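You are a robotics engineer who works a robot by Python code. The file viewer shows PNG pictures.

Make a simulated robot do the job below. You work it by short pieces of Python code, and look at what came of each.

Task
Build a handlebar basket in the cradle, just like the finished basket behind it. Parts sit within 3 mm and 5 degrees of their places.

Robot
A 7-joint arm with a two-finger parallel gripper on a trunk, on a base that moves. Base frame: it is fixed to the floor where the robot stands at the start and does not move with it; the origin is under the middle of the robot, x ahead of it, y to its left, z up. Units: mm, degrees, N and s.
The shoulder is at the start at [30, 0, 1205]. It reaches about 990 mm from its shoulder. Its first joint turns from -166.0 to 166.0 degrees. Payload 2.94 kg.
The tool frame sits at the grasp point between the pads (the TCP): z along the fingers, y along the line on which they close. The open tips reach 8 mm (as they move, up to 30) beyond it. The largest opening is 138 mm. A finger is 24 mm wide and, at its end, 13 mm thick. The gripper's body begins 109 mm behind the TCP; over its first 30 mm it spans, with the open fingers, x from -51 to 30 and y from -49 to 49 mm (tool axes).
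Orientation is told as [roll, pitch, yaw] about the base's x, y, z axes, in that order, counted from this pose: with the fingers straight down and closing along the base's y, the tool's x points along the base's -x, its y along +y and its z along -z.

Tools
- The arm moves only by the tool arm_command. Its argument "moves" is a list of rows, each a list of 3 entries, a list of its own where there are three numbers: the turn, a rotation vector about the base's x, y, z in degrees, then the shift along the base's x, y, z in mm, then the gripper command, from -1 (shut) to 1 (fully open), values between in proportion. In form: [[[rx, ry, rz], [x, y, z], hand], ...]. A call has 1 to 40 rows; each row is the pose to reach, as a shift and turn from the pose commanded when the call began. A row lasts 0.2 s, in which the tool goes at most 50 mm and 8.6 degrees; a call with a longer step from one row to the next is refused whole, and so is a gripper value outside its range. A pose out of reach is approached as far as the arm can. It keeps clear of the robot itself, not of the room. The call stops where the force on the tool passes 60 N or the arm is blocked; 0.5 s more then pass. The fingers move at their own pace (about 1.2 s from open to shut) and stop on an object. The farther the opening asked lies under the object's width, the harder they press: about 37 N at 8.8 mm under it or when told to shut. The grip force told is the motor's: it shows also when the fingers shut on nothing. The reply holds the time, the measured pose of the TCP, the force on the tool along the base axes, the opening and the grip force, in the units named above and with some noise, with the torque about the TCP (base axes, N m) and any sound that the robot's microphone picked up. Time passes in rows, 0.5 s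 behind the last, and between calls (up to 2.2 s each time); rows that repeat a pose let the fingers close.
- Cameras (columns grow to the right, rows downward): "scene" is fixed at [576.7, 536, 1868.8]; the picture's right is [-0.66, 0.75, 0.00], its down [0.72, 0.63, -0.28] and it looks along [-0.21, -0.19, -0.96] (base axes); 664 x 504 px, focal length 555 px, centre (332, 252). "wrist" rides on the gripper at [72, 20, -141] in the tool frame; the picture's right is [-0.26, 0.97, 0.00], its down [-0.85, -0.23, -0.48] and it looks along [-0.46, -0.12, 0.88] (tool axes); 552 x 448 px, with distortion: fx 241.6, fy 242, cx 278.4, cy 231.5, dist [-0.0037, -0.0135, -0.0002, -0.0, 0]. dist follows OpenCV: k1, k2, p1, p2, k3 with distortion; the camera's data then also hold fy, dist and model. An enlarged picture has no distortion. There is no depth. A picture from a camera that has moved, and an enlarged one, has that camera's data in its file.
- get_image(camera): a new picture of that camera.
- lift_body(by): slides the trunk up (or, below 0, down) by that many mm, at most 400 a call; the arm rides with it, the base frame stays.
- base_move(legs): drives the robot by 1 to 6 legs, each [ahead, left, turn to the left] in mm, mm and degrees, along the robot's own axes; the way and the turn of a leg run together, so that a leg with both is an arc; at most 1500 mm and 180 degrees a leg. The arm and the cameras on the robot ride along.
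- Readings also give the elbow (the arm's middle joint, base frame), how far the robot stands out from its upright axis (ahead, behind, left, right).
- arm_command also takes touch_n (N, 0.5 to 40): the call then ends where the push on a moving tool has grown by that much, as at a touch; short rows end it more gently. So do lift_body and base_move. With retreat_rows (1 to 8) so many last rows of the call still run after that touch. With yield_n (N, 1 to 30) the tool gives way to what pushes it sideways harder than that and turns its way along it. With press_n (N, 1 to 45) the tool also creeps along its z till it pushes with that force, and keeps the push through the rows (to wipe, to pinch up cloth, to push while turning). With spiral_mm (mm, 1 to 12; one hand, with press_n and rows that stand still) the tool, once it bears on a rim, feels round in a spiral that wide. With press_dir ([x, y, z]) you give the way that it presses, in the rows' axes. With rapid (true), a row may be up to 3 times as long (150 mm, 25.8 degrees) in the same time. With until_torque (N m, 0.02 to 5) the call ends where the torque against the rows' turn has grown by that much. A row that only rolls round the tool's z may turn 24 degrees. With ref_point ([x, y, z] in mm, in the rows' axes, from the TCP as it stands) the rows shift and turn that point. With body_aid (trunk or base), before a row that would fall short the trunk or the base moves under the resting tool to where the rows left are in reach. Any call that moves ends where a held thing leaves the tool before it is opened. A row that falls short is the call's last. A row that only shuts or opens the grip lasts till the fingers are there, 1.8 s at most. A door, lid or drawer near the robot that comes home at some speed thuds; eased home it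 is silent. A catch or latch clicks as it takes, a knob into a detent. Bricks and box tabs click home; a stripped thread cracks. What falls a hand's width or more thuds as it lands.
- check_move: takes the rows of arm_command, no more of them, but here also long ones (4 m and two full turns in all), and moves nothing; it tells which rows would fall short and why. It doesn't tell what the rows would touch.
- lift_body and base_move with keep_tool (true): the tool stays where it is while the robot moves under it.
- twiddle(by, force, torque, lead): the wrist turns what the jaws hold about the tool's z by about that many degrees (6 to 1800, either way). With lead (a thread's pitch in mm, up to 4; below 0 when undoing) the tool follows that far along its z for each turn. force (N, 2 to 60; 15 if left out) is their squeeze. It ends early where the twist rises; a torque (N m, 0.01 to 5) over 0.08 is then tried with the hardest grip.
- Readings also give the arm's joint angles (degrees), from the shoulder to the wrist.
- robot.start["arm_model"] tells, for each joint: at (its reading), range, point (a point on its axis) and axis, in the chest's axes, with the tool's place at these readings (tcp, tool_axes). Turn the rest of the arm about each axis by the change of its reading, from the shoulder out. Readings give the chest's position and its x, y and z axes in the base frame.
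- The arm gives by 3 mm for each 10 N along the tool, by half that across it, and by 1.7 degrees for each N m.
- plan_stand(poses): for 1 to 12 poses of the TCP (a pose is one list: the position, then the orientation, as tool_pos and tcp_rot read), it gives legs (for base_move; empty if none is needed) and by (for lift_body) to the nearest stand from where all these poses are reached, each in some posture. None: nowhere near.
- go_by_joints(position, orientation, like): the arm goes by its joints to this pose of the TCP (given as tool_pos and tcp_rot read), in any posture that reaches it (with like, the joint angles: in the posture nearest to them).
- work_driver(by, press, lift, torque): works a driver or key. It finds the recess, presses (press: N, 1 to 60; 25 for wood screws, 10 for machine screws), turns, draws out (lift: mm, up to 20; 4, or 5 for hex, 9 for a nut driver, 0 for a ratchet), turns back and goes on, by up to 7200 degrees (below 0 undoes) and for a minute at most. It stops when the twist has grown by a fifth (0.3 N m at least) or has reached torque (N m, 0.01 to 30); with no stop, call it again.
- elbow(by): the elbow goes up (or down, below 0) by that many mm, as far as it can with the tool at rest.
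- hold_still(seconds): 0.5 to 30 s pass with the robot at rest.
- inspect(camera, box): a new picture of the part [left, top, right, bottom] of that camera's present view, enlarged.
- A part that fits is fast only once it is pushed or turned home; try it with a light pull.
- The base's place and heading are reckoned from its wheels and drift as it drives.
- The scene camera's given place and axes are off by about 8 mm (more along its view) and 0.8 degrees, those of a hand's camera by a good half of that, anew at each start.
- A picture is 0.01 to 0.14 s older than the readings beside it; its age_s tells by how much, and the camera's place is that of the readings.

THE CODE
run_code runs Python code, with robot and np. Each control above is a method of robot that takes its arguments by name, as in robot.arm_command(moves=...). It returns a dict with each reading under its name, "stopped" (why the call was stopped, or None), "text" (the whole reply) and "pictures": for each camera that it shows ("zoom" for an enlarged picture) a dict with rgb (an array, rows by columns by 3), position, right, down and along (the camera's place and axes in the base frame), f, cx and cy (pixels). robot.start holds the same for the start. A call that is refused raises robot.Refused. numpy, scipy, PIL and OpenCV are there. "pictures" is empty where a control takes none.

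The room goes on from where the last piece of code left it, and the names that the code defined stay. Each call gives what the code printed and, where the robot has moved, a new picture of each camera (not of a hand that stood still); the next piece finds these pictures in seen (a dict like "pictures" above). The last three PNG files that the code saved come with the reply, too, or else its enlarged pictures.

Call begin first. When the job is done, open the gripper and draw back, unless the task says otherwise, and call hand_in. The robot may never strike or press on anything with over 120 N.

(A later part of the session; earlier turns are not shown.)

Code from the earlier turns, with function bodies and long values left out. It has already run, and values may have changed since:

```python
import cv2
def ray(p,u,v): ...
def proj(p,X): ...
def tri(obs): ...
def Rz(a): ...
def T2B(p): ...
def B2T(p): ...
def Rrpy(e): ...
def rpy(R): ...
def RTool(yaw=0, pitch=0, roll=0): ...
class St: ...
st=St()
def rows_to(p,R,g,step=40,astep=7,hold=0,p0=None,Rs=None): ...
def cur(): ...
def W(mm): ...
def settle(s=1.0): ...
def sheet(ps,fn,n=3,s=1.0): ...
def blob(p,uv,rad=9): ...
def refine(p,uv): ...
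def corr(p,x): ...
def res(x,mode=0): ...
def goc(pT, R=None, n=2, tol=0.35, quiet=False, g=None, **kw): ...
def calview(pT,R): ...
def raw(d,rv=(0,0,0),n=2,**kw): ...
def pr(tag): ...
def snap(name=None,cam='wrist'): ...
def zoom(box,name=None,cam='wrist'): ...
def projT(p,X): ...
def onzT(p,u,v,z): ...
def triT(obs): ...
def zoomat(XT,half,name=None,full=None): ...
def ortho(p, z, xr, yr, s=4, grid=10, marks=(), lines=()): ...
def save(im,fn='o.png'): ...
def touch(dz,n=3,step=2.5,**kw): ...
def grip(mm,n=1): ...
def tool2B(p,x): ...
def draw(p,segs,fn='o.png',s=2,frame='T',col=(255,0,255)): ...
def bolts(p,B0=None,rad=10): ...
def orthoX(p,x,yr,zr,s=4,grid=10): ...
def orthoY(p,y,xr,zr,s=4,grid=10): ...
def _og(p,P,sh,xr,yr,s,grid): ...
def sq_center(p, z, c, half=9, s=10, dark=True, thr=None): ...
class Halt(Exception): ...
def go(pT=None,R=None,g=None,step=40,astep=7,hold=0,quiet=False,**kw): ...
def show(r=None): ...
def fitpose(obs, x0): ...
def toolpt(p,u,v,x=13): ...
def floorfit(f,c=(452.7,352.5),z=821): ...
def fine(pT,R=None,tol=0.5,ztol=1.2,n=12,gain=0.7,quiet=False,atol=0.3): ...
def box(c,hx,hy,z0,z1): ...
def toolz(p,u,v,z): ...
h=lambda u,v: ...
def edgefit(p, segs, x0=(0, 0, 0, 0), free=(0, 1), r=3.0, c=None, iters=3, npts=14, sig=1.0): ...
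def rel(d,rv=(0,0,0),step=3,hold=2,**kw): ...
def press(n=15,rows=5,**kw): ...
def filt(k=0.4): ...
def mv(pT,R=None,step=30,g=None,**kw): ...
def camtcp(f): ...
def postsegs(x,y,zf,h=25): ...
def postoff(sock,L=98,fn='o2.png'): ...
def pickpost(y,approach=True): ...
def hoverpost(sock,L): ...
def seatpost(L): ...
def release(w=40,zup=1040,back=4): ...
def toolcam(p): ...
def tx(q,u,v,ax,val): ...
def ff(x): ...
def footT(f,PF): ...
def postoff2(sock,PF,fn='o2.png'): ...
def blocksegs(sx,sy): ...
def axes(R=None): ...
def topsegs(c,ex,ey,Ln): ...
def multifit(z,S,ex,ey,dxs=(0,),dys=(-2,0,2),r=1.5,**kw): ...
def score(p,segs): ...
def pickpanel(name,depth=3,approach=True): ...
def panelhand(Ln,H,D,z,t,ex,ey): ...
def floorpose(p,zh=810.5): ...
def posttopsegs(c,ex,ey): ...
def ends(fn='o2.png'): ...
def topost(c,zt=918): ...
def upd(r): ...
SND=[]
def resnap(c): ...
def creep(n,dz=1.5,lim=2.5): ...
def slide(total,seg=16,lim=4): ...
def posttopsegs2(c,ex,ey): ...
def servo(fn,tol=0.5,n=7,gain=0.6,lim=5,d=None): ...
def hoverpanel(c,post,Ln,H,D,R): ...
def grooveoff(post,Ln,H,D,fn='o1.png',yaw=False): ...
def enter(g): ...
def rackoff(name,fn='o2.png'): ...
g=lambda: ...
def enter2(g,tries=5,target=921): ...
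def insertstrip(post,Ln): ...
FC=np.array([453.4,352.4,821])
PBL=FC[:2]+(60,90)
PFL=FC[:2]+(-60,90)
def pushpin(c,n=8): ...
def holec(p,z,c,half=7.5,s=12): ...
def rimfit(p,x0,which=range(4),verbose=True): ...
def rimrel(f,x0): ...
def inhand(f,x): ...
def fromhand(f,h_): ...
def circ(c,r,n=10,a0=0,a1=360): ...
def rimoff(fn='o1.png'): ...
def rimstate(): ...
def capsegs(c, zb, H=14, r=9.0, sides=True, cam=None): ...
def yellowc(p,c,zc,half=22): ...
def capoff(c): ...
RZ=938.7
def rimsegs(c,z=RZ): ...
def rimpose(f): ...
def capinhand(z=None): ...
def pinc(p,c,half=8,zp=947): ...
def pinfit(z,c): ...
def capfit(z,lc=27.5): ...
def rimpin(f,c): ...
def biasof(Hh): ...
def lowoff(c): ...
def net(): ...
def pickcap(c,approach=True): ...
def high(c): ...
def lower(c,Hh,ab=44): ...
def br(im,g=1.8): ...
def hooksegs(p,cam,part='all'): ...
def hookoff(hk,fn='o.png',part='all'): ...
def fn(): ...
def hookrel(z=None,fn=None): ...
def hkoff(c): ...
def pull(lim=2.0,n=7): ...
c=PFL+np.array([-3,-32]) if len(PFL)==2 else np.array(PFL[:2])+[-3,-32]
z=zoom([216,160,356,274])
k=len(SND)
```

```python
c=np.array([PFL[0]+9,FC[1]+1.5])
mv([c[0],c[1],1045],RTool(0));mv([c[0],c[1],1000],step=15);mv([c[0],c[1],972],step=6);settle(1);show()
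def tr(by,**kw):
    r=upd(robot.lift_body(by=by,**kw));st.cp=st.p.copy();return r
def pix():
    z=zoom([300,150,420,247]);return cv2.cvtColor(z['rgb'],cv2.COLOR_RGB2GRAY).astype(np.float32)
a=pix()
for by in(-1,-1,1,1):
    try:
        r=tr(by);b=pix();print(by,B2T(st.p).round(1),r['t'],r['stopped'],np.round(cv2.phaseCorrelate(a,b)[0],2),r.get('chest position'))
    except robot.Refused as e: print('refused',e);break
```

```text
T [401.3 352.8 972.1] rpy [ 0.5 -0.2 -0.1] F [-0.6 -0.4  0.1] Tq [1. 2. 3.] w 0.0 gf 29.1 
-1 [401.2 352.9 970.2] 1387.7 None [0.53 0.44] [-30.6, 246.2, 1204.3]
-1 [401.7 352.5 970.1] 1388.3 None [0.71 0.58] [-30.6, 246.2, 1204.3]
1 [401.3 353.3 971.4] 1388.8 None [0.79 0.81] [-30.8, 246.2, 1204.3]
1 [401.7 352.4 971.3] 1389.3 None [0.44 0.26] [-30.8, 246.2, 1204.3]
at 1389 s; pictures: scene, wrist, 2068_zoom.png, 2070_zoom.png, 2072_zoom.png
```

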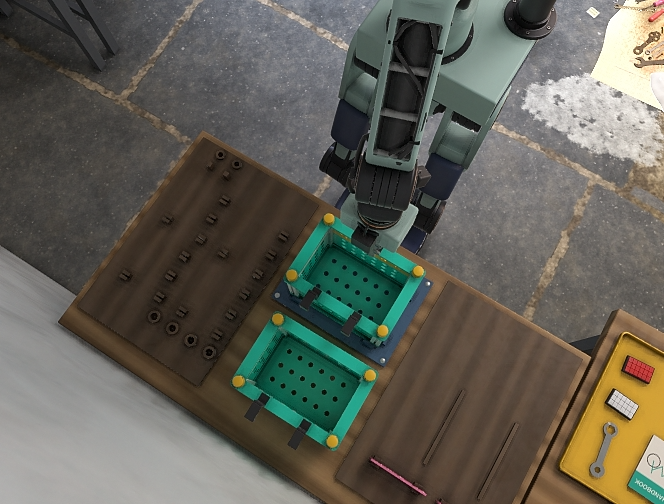

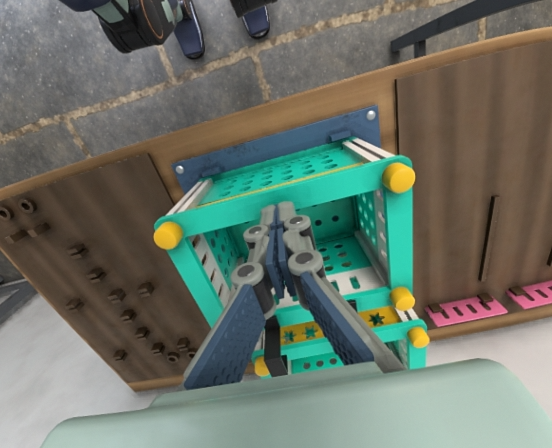

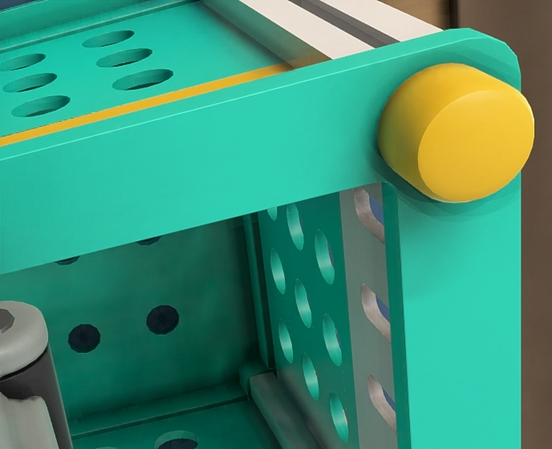

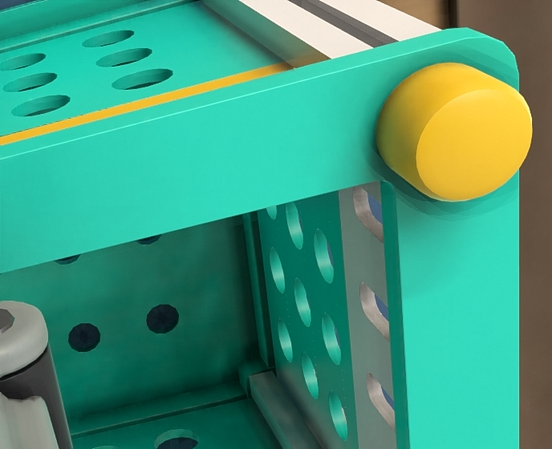

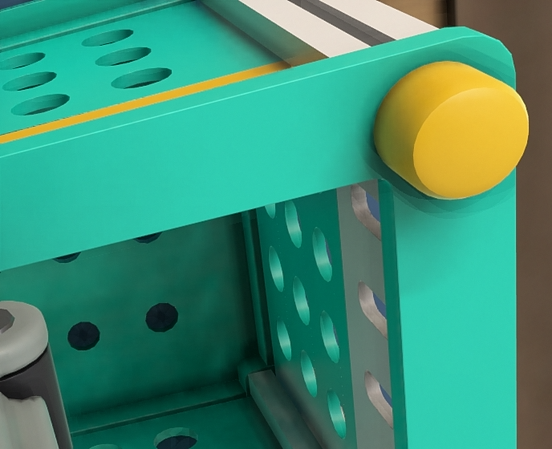

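```python
def tpush(fmax=9,n=30,fast=3):
    k=len(SND);touched=False
    if fast: tr(-fast)
    for i in range(n):
        tr(-0.3 if touched else -0.5);r=settle(0.5);mf=B2T(r['mean force'])
        if mf[2]>0.8: touched=True
        if touched: print(B2T(st.p).round(1),mf.round(1))
        if mf[2]>fmax or np.hypot(*mf[:2])>4: break
    print('active',net()+2);return mf
mf=tpush(9)
```

```text
[402.1 353.2 963.3] [-0.  -0.1  2.5]
[402.  353.2 963.3] [0.3 0.4 2.5]
[402.  353.2 963.3] [0.4 0.  2.8]
  ## t=1404.9 heard: snap
  ## t=1405.5 heard: pop
[402.  353.2 963.2] [-0.1  0.5  5.7]
[402.  353.2 963.2] [0.6 0.3 5.5]
[401.9 353.2 963.2] [-0.2  0.2  5.4]
[401.9 353.2 963.2] [0.2 0.  5.3]
[401.9 353.2 963.2] [0.2 0.2 7.9]
[401.9 353.2 963.2] [0.4 0.3 8.2]
[401.9 353.2 963.2] [0.4 0.1 8.2]
[401.9 353.2 963.2] [-0.3 -0.2 10.7]
active 8
at 1413 s; pictures: scene, wrist
```

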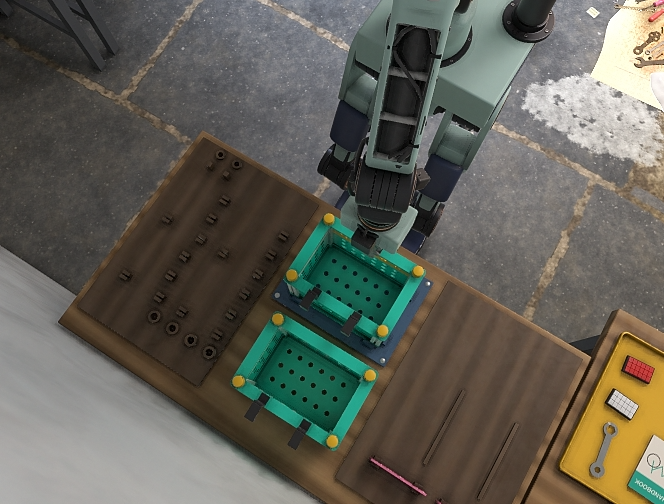

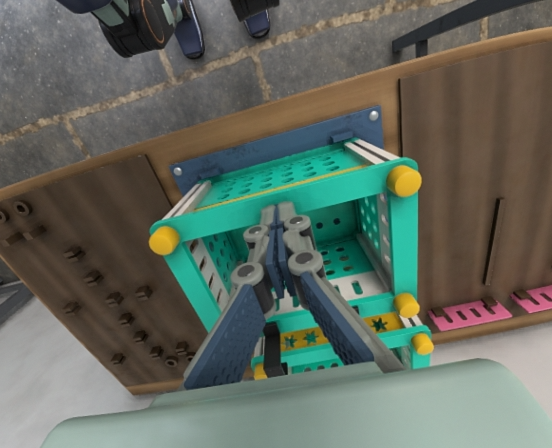

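```python
for i in range(5):
    tr(1);r=settle(0.5);print(B2T(st.p).round(1),B2T(r['mean force']).round(1))
tr(6);print('active',net()+2);show()
z=zoom([140,140,440,383]);save(cv2.resize(z['rgb'],None,fx=2,fy=2,interpolation=cv2.INTER_CUBIC),'a.png')
mv([cur()[0],cur()[1],1030],RTool(0),step=15)
c=np.array([PBL[0]-9,FC[1]+1.5])
mv([c[0],c[1],1030],RTool(0));mv([c[0],c[1],1010],step=10);show()
z=zoom([140,140,440,383]);save(cv2.resize(z['rgb'],None,fx=2,fy=2,interpolation=cv2.INTER_CUBIC),'b.png')
```

```text
[401.9 353.2 963.2] [ 0.1 -0.   7.8]
[402.  353.2 963.2] [-0.1  0.2  5.7]
[401.9 353.2 963.3] [0.2 0.3 2.8]
[401.9 353.1 963.3] [-0.1  0.1  0.2]
[402.2 353.5 964.5] [0.2 0.2 0.3]
active 8
T [401.5 353.3 969.5] rpy [ 0.4 -0.2 -0. ] F [ 0.1  0.5 -0.7] Tq [ 1. -0.  2.] w 0.0 gf 29.8 
T [ 506.1  354.3 1009.5] rpy [ 0.4 -0.2 -0. ] F [-0.4  0.4  0.9] Tq [-1.  0.  2.] w 0.0 gf 29.2
at 1422 s; pictures: scene, wrist, a.png, b.png
```

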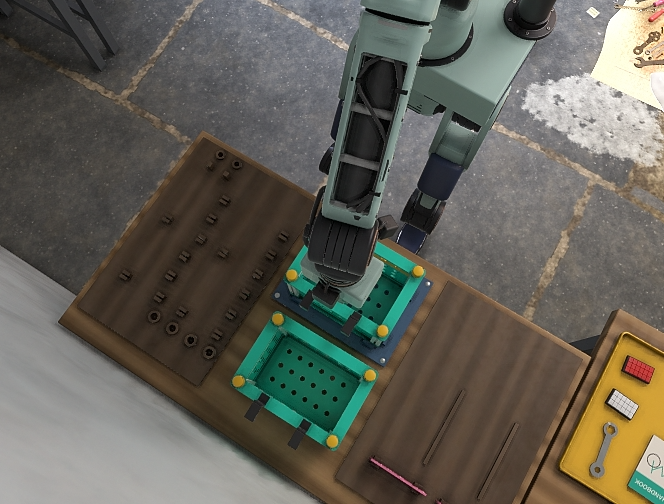

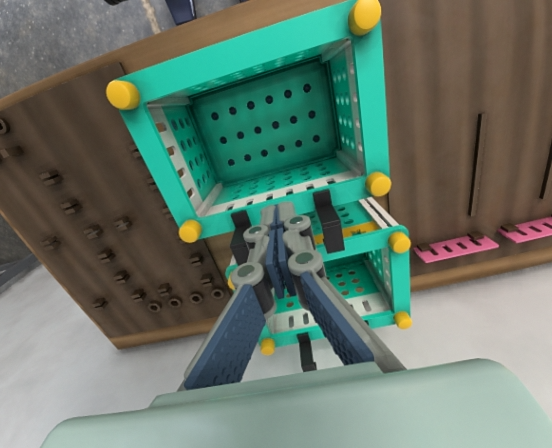

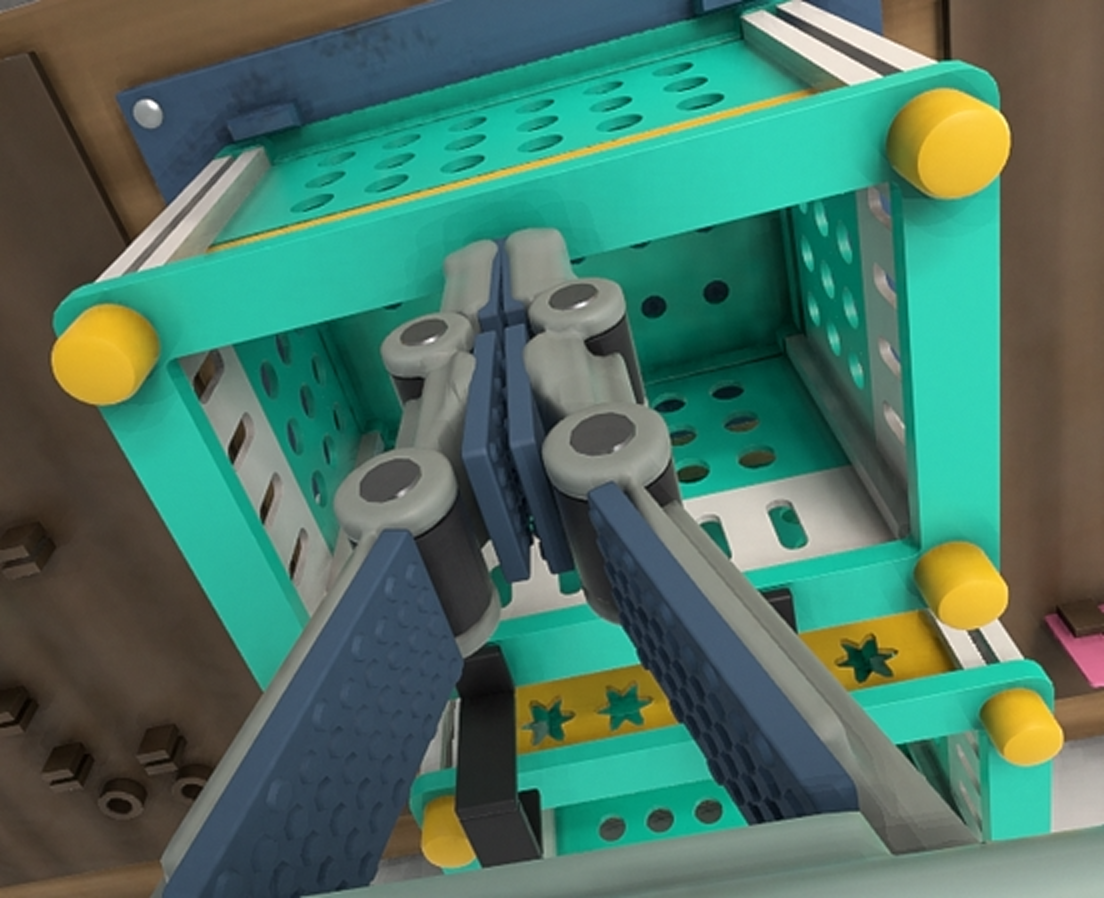

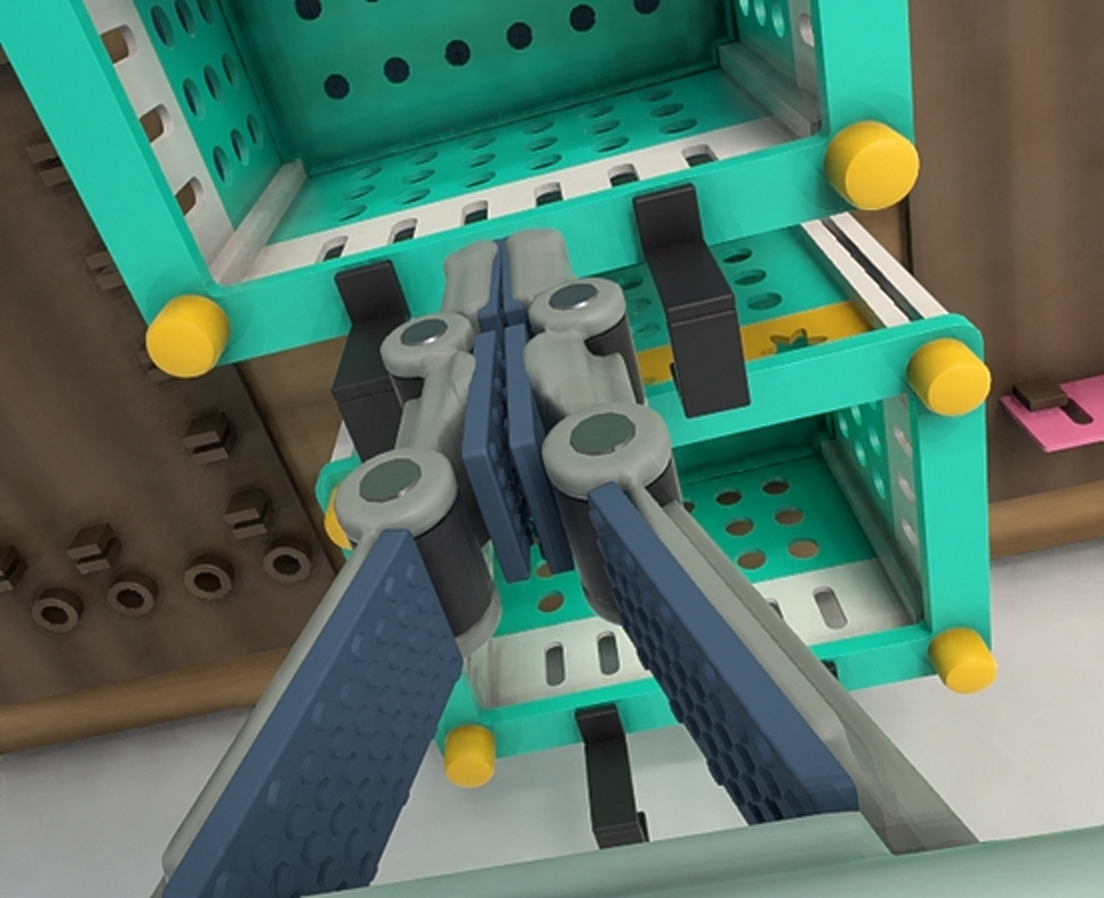

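```python
r=mv([c[0],c[1],970],step=4,touch_n=3);show();assert not r['stopped']
settle(1)
def tpush(fmax=9,n=30):
    touched=False
    for i in range(n):
        tr(-1);r=settle(1.0 if touched else 0.5);mf=B2T(r['mean force'])
        if mf[2]>0.8: touched=True
        if touched: print(B2T(st.p).round(1),mf.round(1))
        if mf[2]>fmax or np.hypot(*mf[:2])>4: break
    print('active',net()+2);return mf
def tfree():
    for i in range(12):
        tr(1);r=settle(0.5);mf=B2T(r['mean force'])
        if mf[2]<0.6: break
    tr(4);print('active',net()+2)
mf=tpush(9,14)
```

```text
T [503.6 353.7 968.4] rpy [ 0.4 -0.2 -0. ] F [1.2 0.4 0.3] Tq [-1.  0. -2.] w 0.0 gf 29.3 
[502.2 353.2 963.2] [0.3 0.1 2. ]
  ## t=1433.2 heard: snap
[502.2 353.2 963.1] [-0.3 -0.2  4.9]
[502.2 353.2 963.1] [-0.5 -0.1  7.2]
[502.2 353.2 963.1] [-1.  -0.4  9.1]
active 9
at 1437 s; pictures: scene, wrist
```

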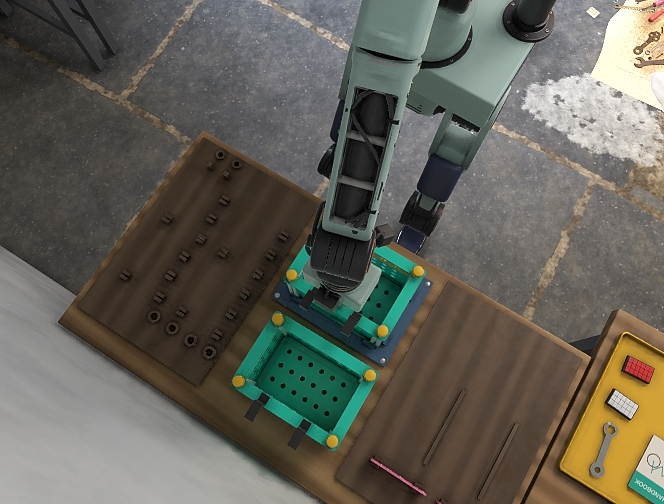

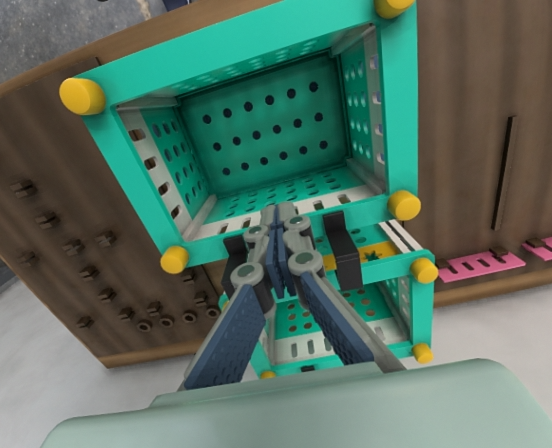

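```python
tfree();show()
r=mv([cur()[0],cur()[1],1030],RTool(0),step=6)
c=np.array([PFL[0]+9,FC[1]+1.5])
mv([c[0],c[1],1030],RTool(0));mv([c[0],c[1],1000],step=15);r=mv([c[0],c[1],969],step=5);settle(1);show()
mf=tpush(9,14)
```

```text
active 9
T [503.8 353.8 967. ] rpy [ 0.5 -0.2 -0.1] F [-0.8  0.6  0. ] Tq [-1.  0.  0.] w 0.0 gf 28.9 
T [402.4 354.3 968.6] rpy [ 0.5 -0.2 -0.3] F [0.9 0.4 0.7] Tq [ 0.  0. -2.] w 0.0 gf 29.7 
[401.6 355.6 962.8] [-0.1  0.   2.9]
[401.6 355.6 962.7] [ 0.3 -0.1  5.4]
  ## t=1457.3 heard: snap
[401.7 355.5 962.8] [-0.  -0.   8.4]
[401.7 355.6 962.8] [-0.6 -0.4 10.3]
active 10
at 1460 s; pictures: scene, wrist
```

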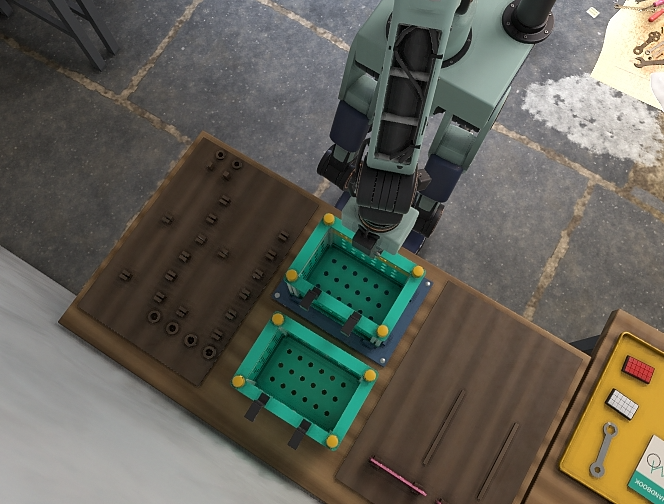

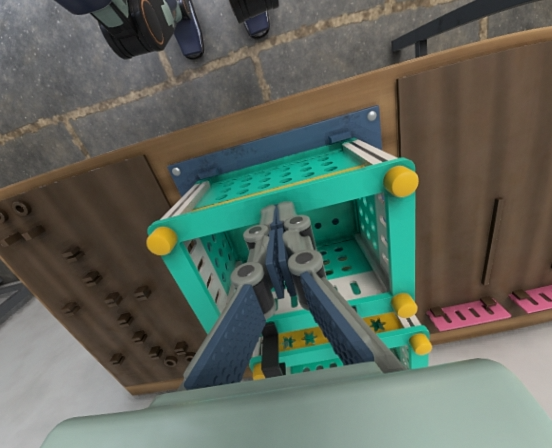

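```python
tfree();show();tr(15);settle(5);print('active',net()+2)
mv([cur()[0],cur()[1],1060],RTool(0),step=15);grip(138);settle(3);show();print('active',net()+2)
print(st.r['text'])
```

```text
active 10
T [403.2 354.5 967.4] rpy [ 0.4 -0.2 -0.2] F [ 0.3  0.2 -0.5] Tq [ 1. -4.  3.] w 0.0 gf 29.6 
active 10
T [ 402.7  355.9 1058.2] rpy [ 0.4 -0.2 -0.1] F [0.1 0.3 0.1] Tq [-1. -1. -1.] w 138.1 gf 0.0 
active 10
t: 1477.7
tool_pos: [335.2, 420.1, 1058.2]
tcp_rot: [0.4, -0.2, 9.8]
ft_force: [0.0, 0.3, 0.1]
mean force: [-0.02, 0.14, -0.06]
wrist_torque: [-0.01, -0.01, -0.01]
width: 138.1
gripper_force: 0.0
joint angles: [-10.4, 11.9, 7.3, 124.0, -1.6, 43.9, 18.3]
elbow: [98.7, 290.5, 1556.6]
trunk travel left (down, up): [-436.0, 18.0]
robot x, y, heading: [-33.5, 245.9, 9.5]
stands out: [441.0, 283.0, 290.0, 283.0]
chest position: [-31.4, 247.2, 1212.4]
chest axes: [[0.9866, 0.1629, 0.0], [-0.1629, 0.9866, 0.0], [0.0, 0.0, 1.0]]
at 1478 s; pictures: scene, wrist
```

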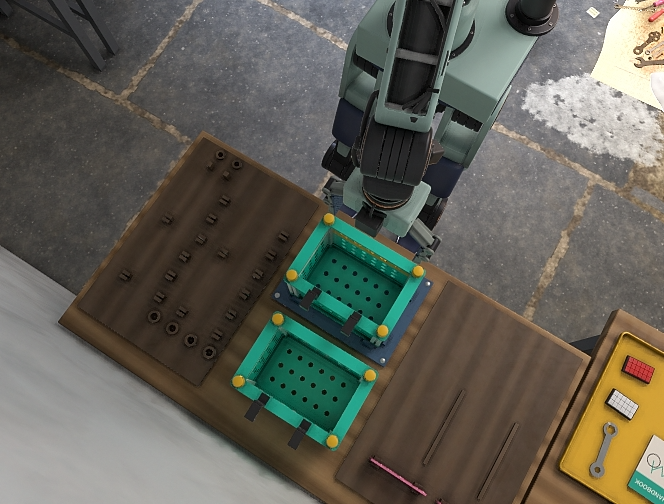

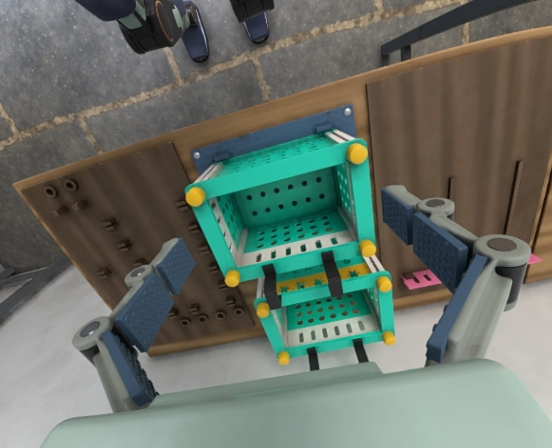

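```python
def big(z,fn): save(cv2.resize(z['rgb'],None,fx=2,fy=2,interpolation=cv2.INTER_CUBIC),fn)
mv([600,120,1060]);mv([620,110,960],step=20);settle(0.5)
f=snap('fin_r');z=zoomat([555,300,885],150,'fin_rz',f);big(z,'a.png')
mv([620,110,1060],step=25);mv([620,570,1060]);mv([620,570,975],step=20);settle(0.5)
f=snap('fin_l');z=zoomat([555,420,885],150,'fin_lz',f);big(z,'b.png')
mv([620,570,1060],step=25);mv([630,340,1080]);settle(0.5)
f=snap('fin_t');z=zoomat([555,360,900],190,'fin_tz',f);big(z,'c.png');print('active',net()+2)
```

```text
active 10
at 1494 s; pictures: scene, wrist, a.png, b.png, c.png
```

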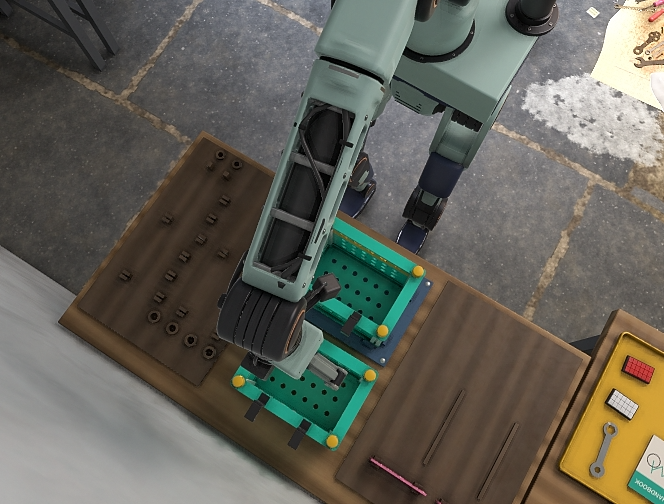

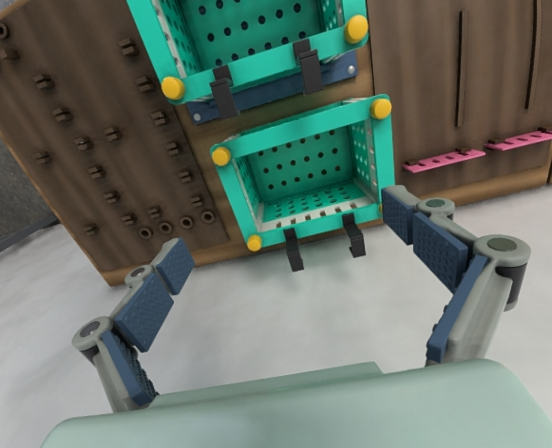

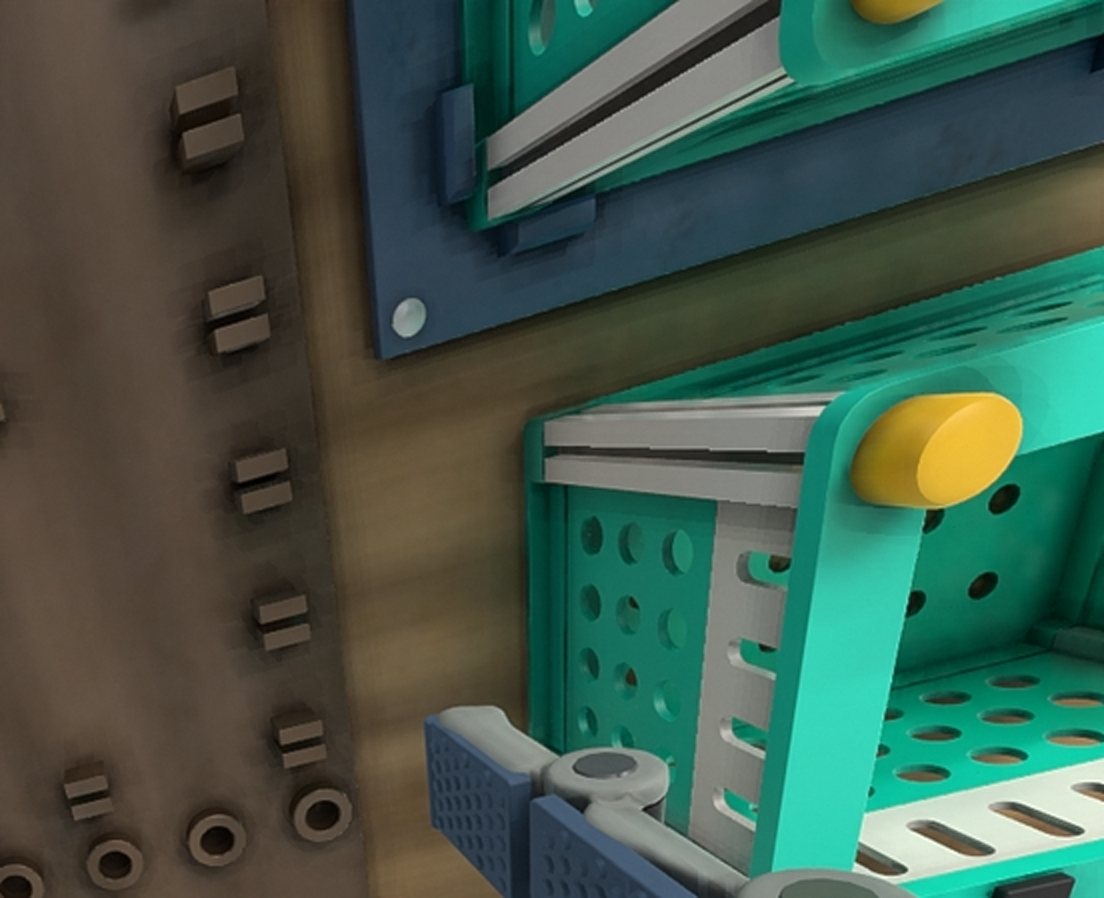

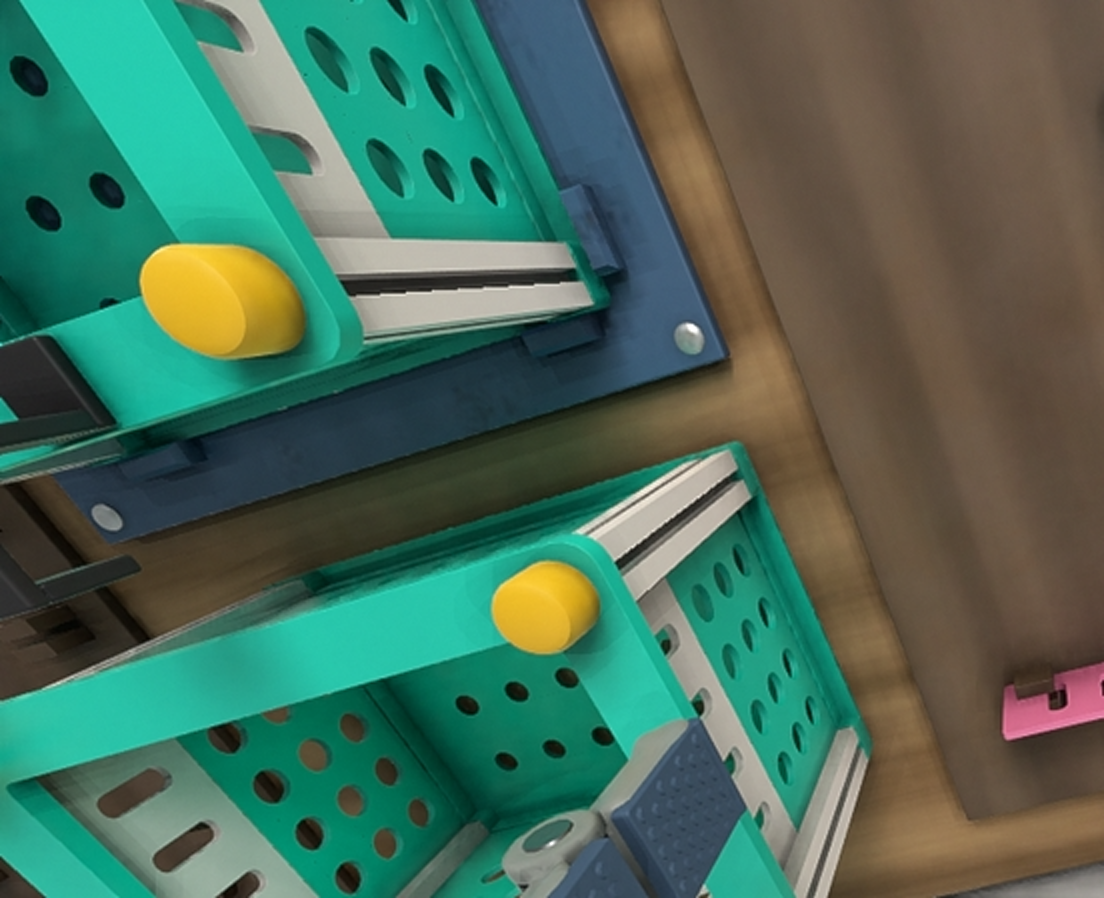

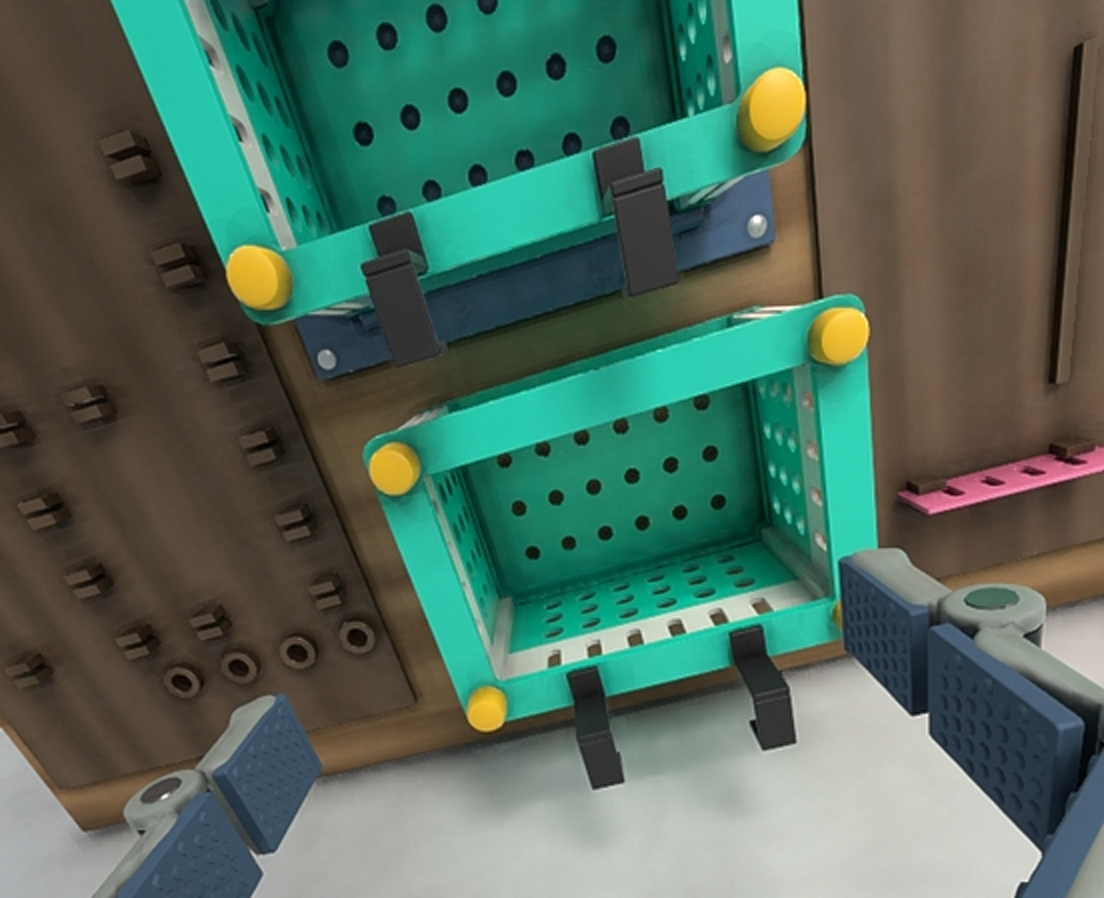

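```python
MC=np.array([647,373.]);ims=[];fr=[]
for c,dz in((MC,-10),(FC[:2]+[0,1.5],0)):
    mv([c[0]+45,c[1]-18,1075+dz]);settle(0.5);f=snap()
    im=ortho(f,RZ+dz,(c[0]-90,c[0]+125),(c[1]-115,c[1]+115),2.4,grid=0);ims.append(im)
save(np.hstack(ims),'a.png')
mv([330,345,1075]);mv([310,345,1000],step=20);settle(0.5)
f=snap();z=zoomat([440,355,900],120,'fin_fz',f);big(z,'b.png')
z=zoom([220,200,460,440],cam='scene');big(z,'c.png')
print('active',net()+2)
```

```text
active 10
at 1501 s; pictures: scene, wrist, a.png, b.png, c.png
```

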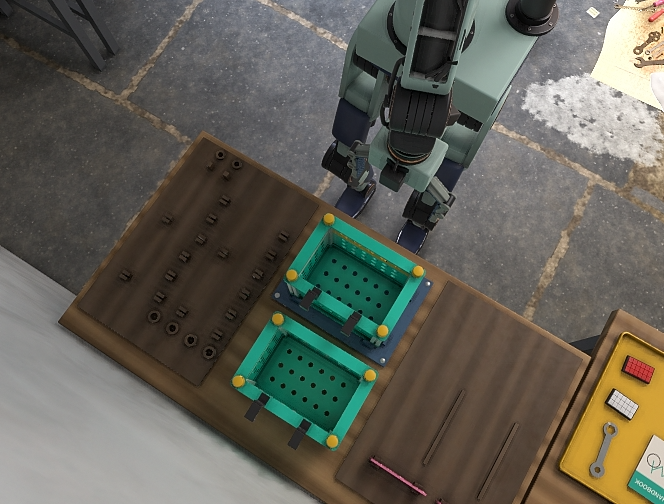

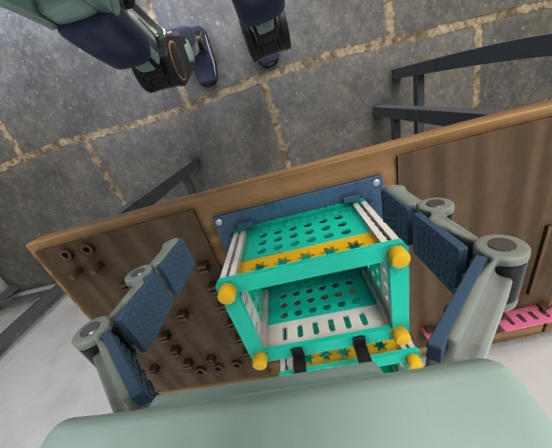

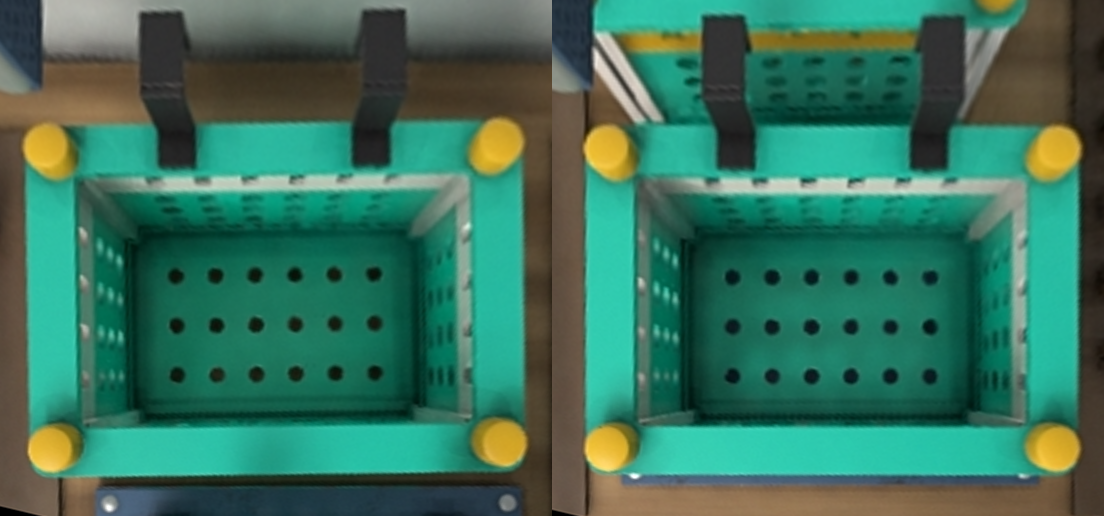

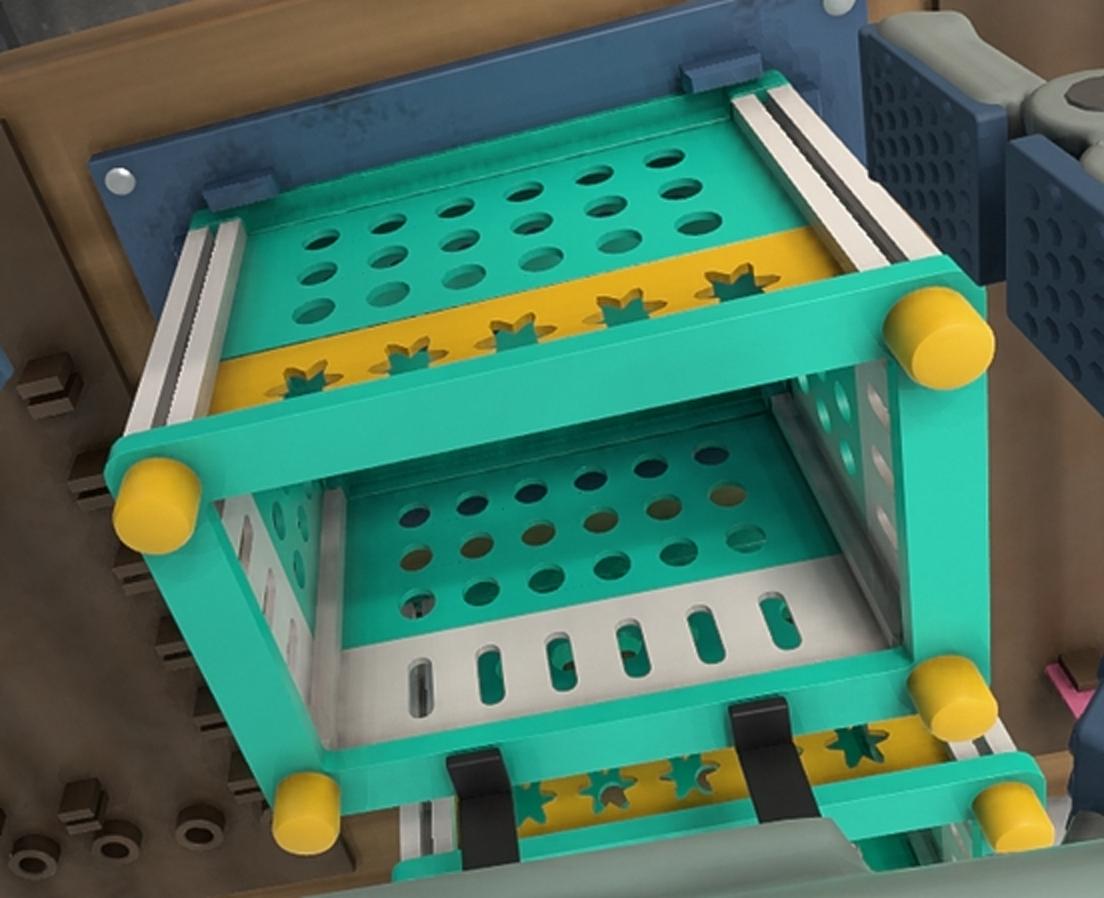

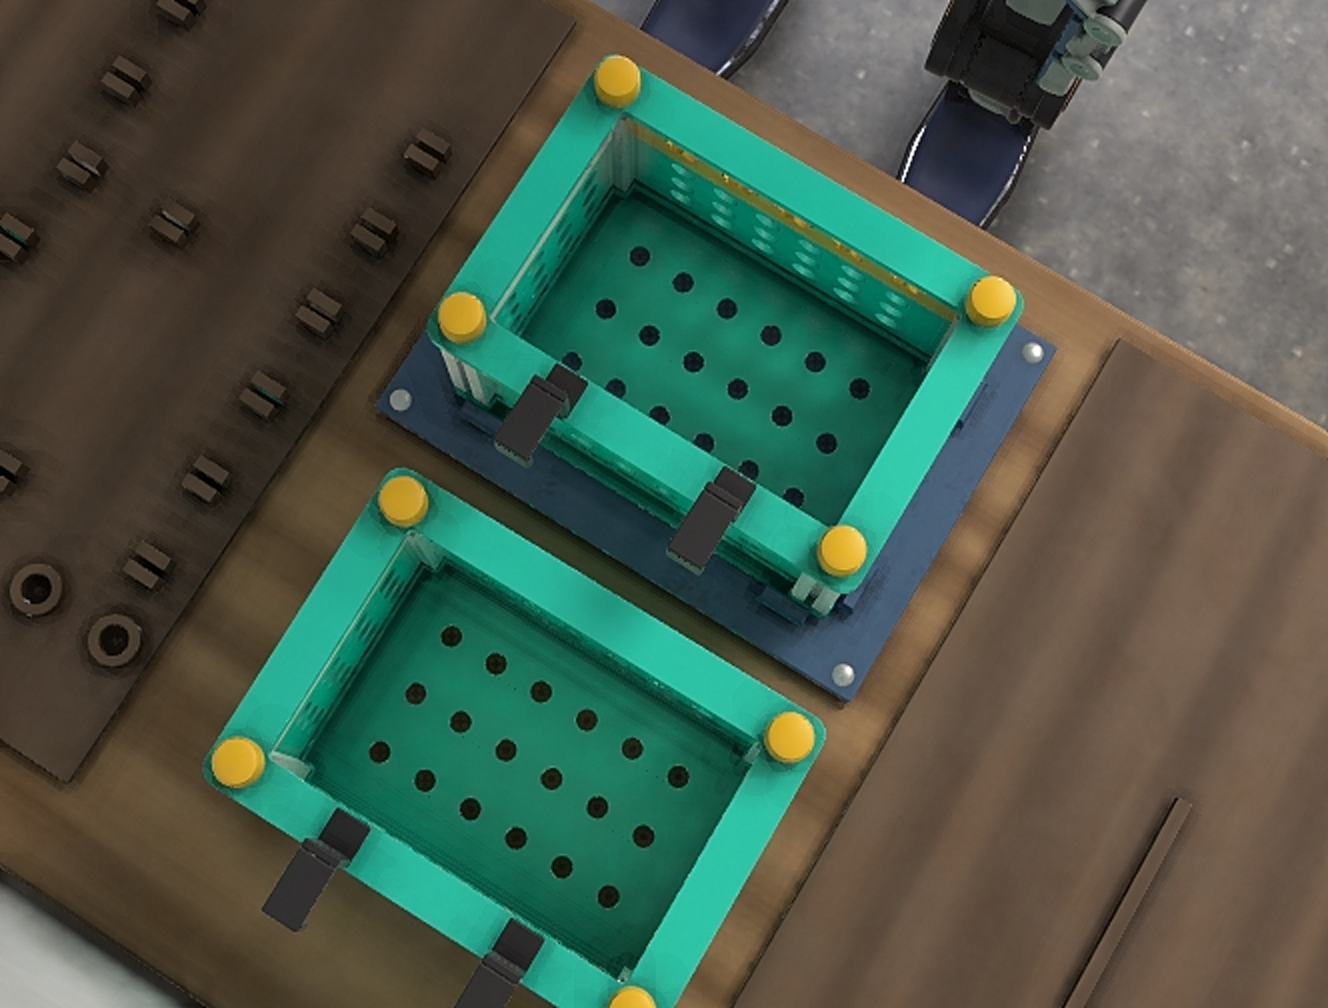

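```python
mv([330,345,1130],step=25);settle(3);show();print('active',net()+2, SND[-3:])
```

```text
T [ 330.9  344.8 1129.4] rpy [ 0.3 -0.2 -0.2] F [ 0.3 -0.1 -0.3] Tq [-3. -4. -1.] w 138.1 gf 0.0 
active 10 [(1405.5, 'heard: pop'), (1433.2, 'heard: snap'), (1457.3, 'heard: snap')]
at 1506 s; pictures: scene, wrist
```

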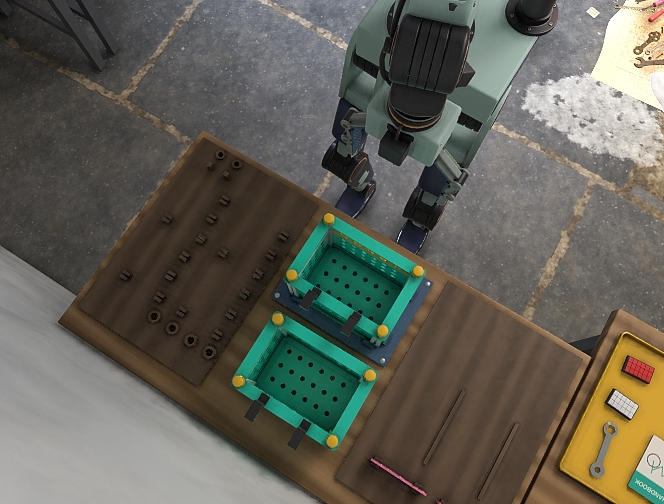

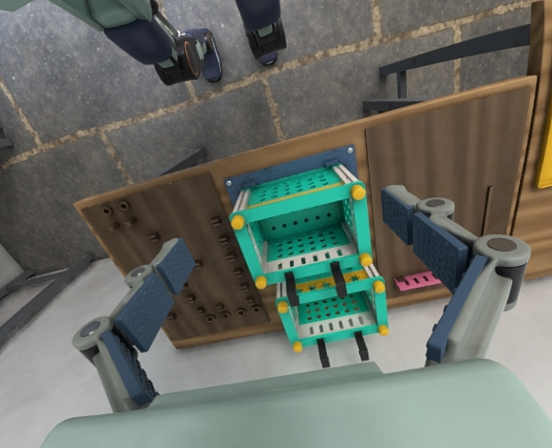

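Request:
hand_in()

```text
Handed in.
```

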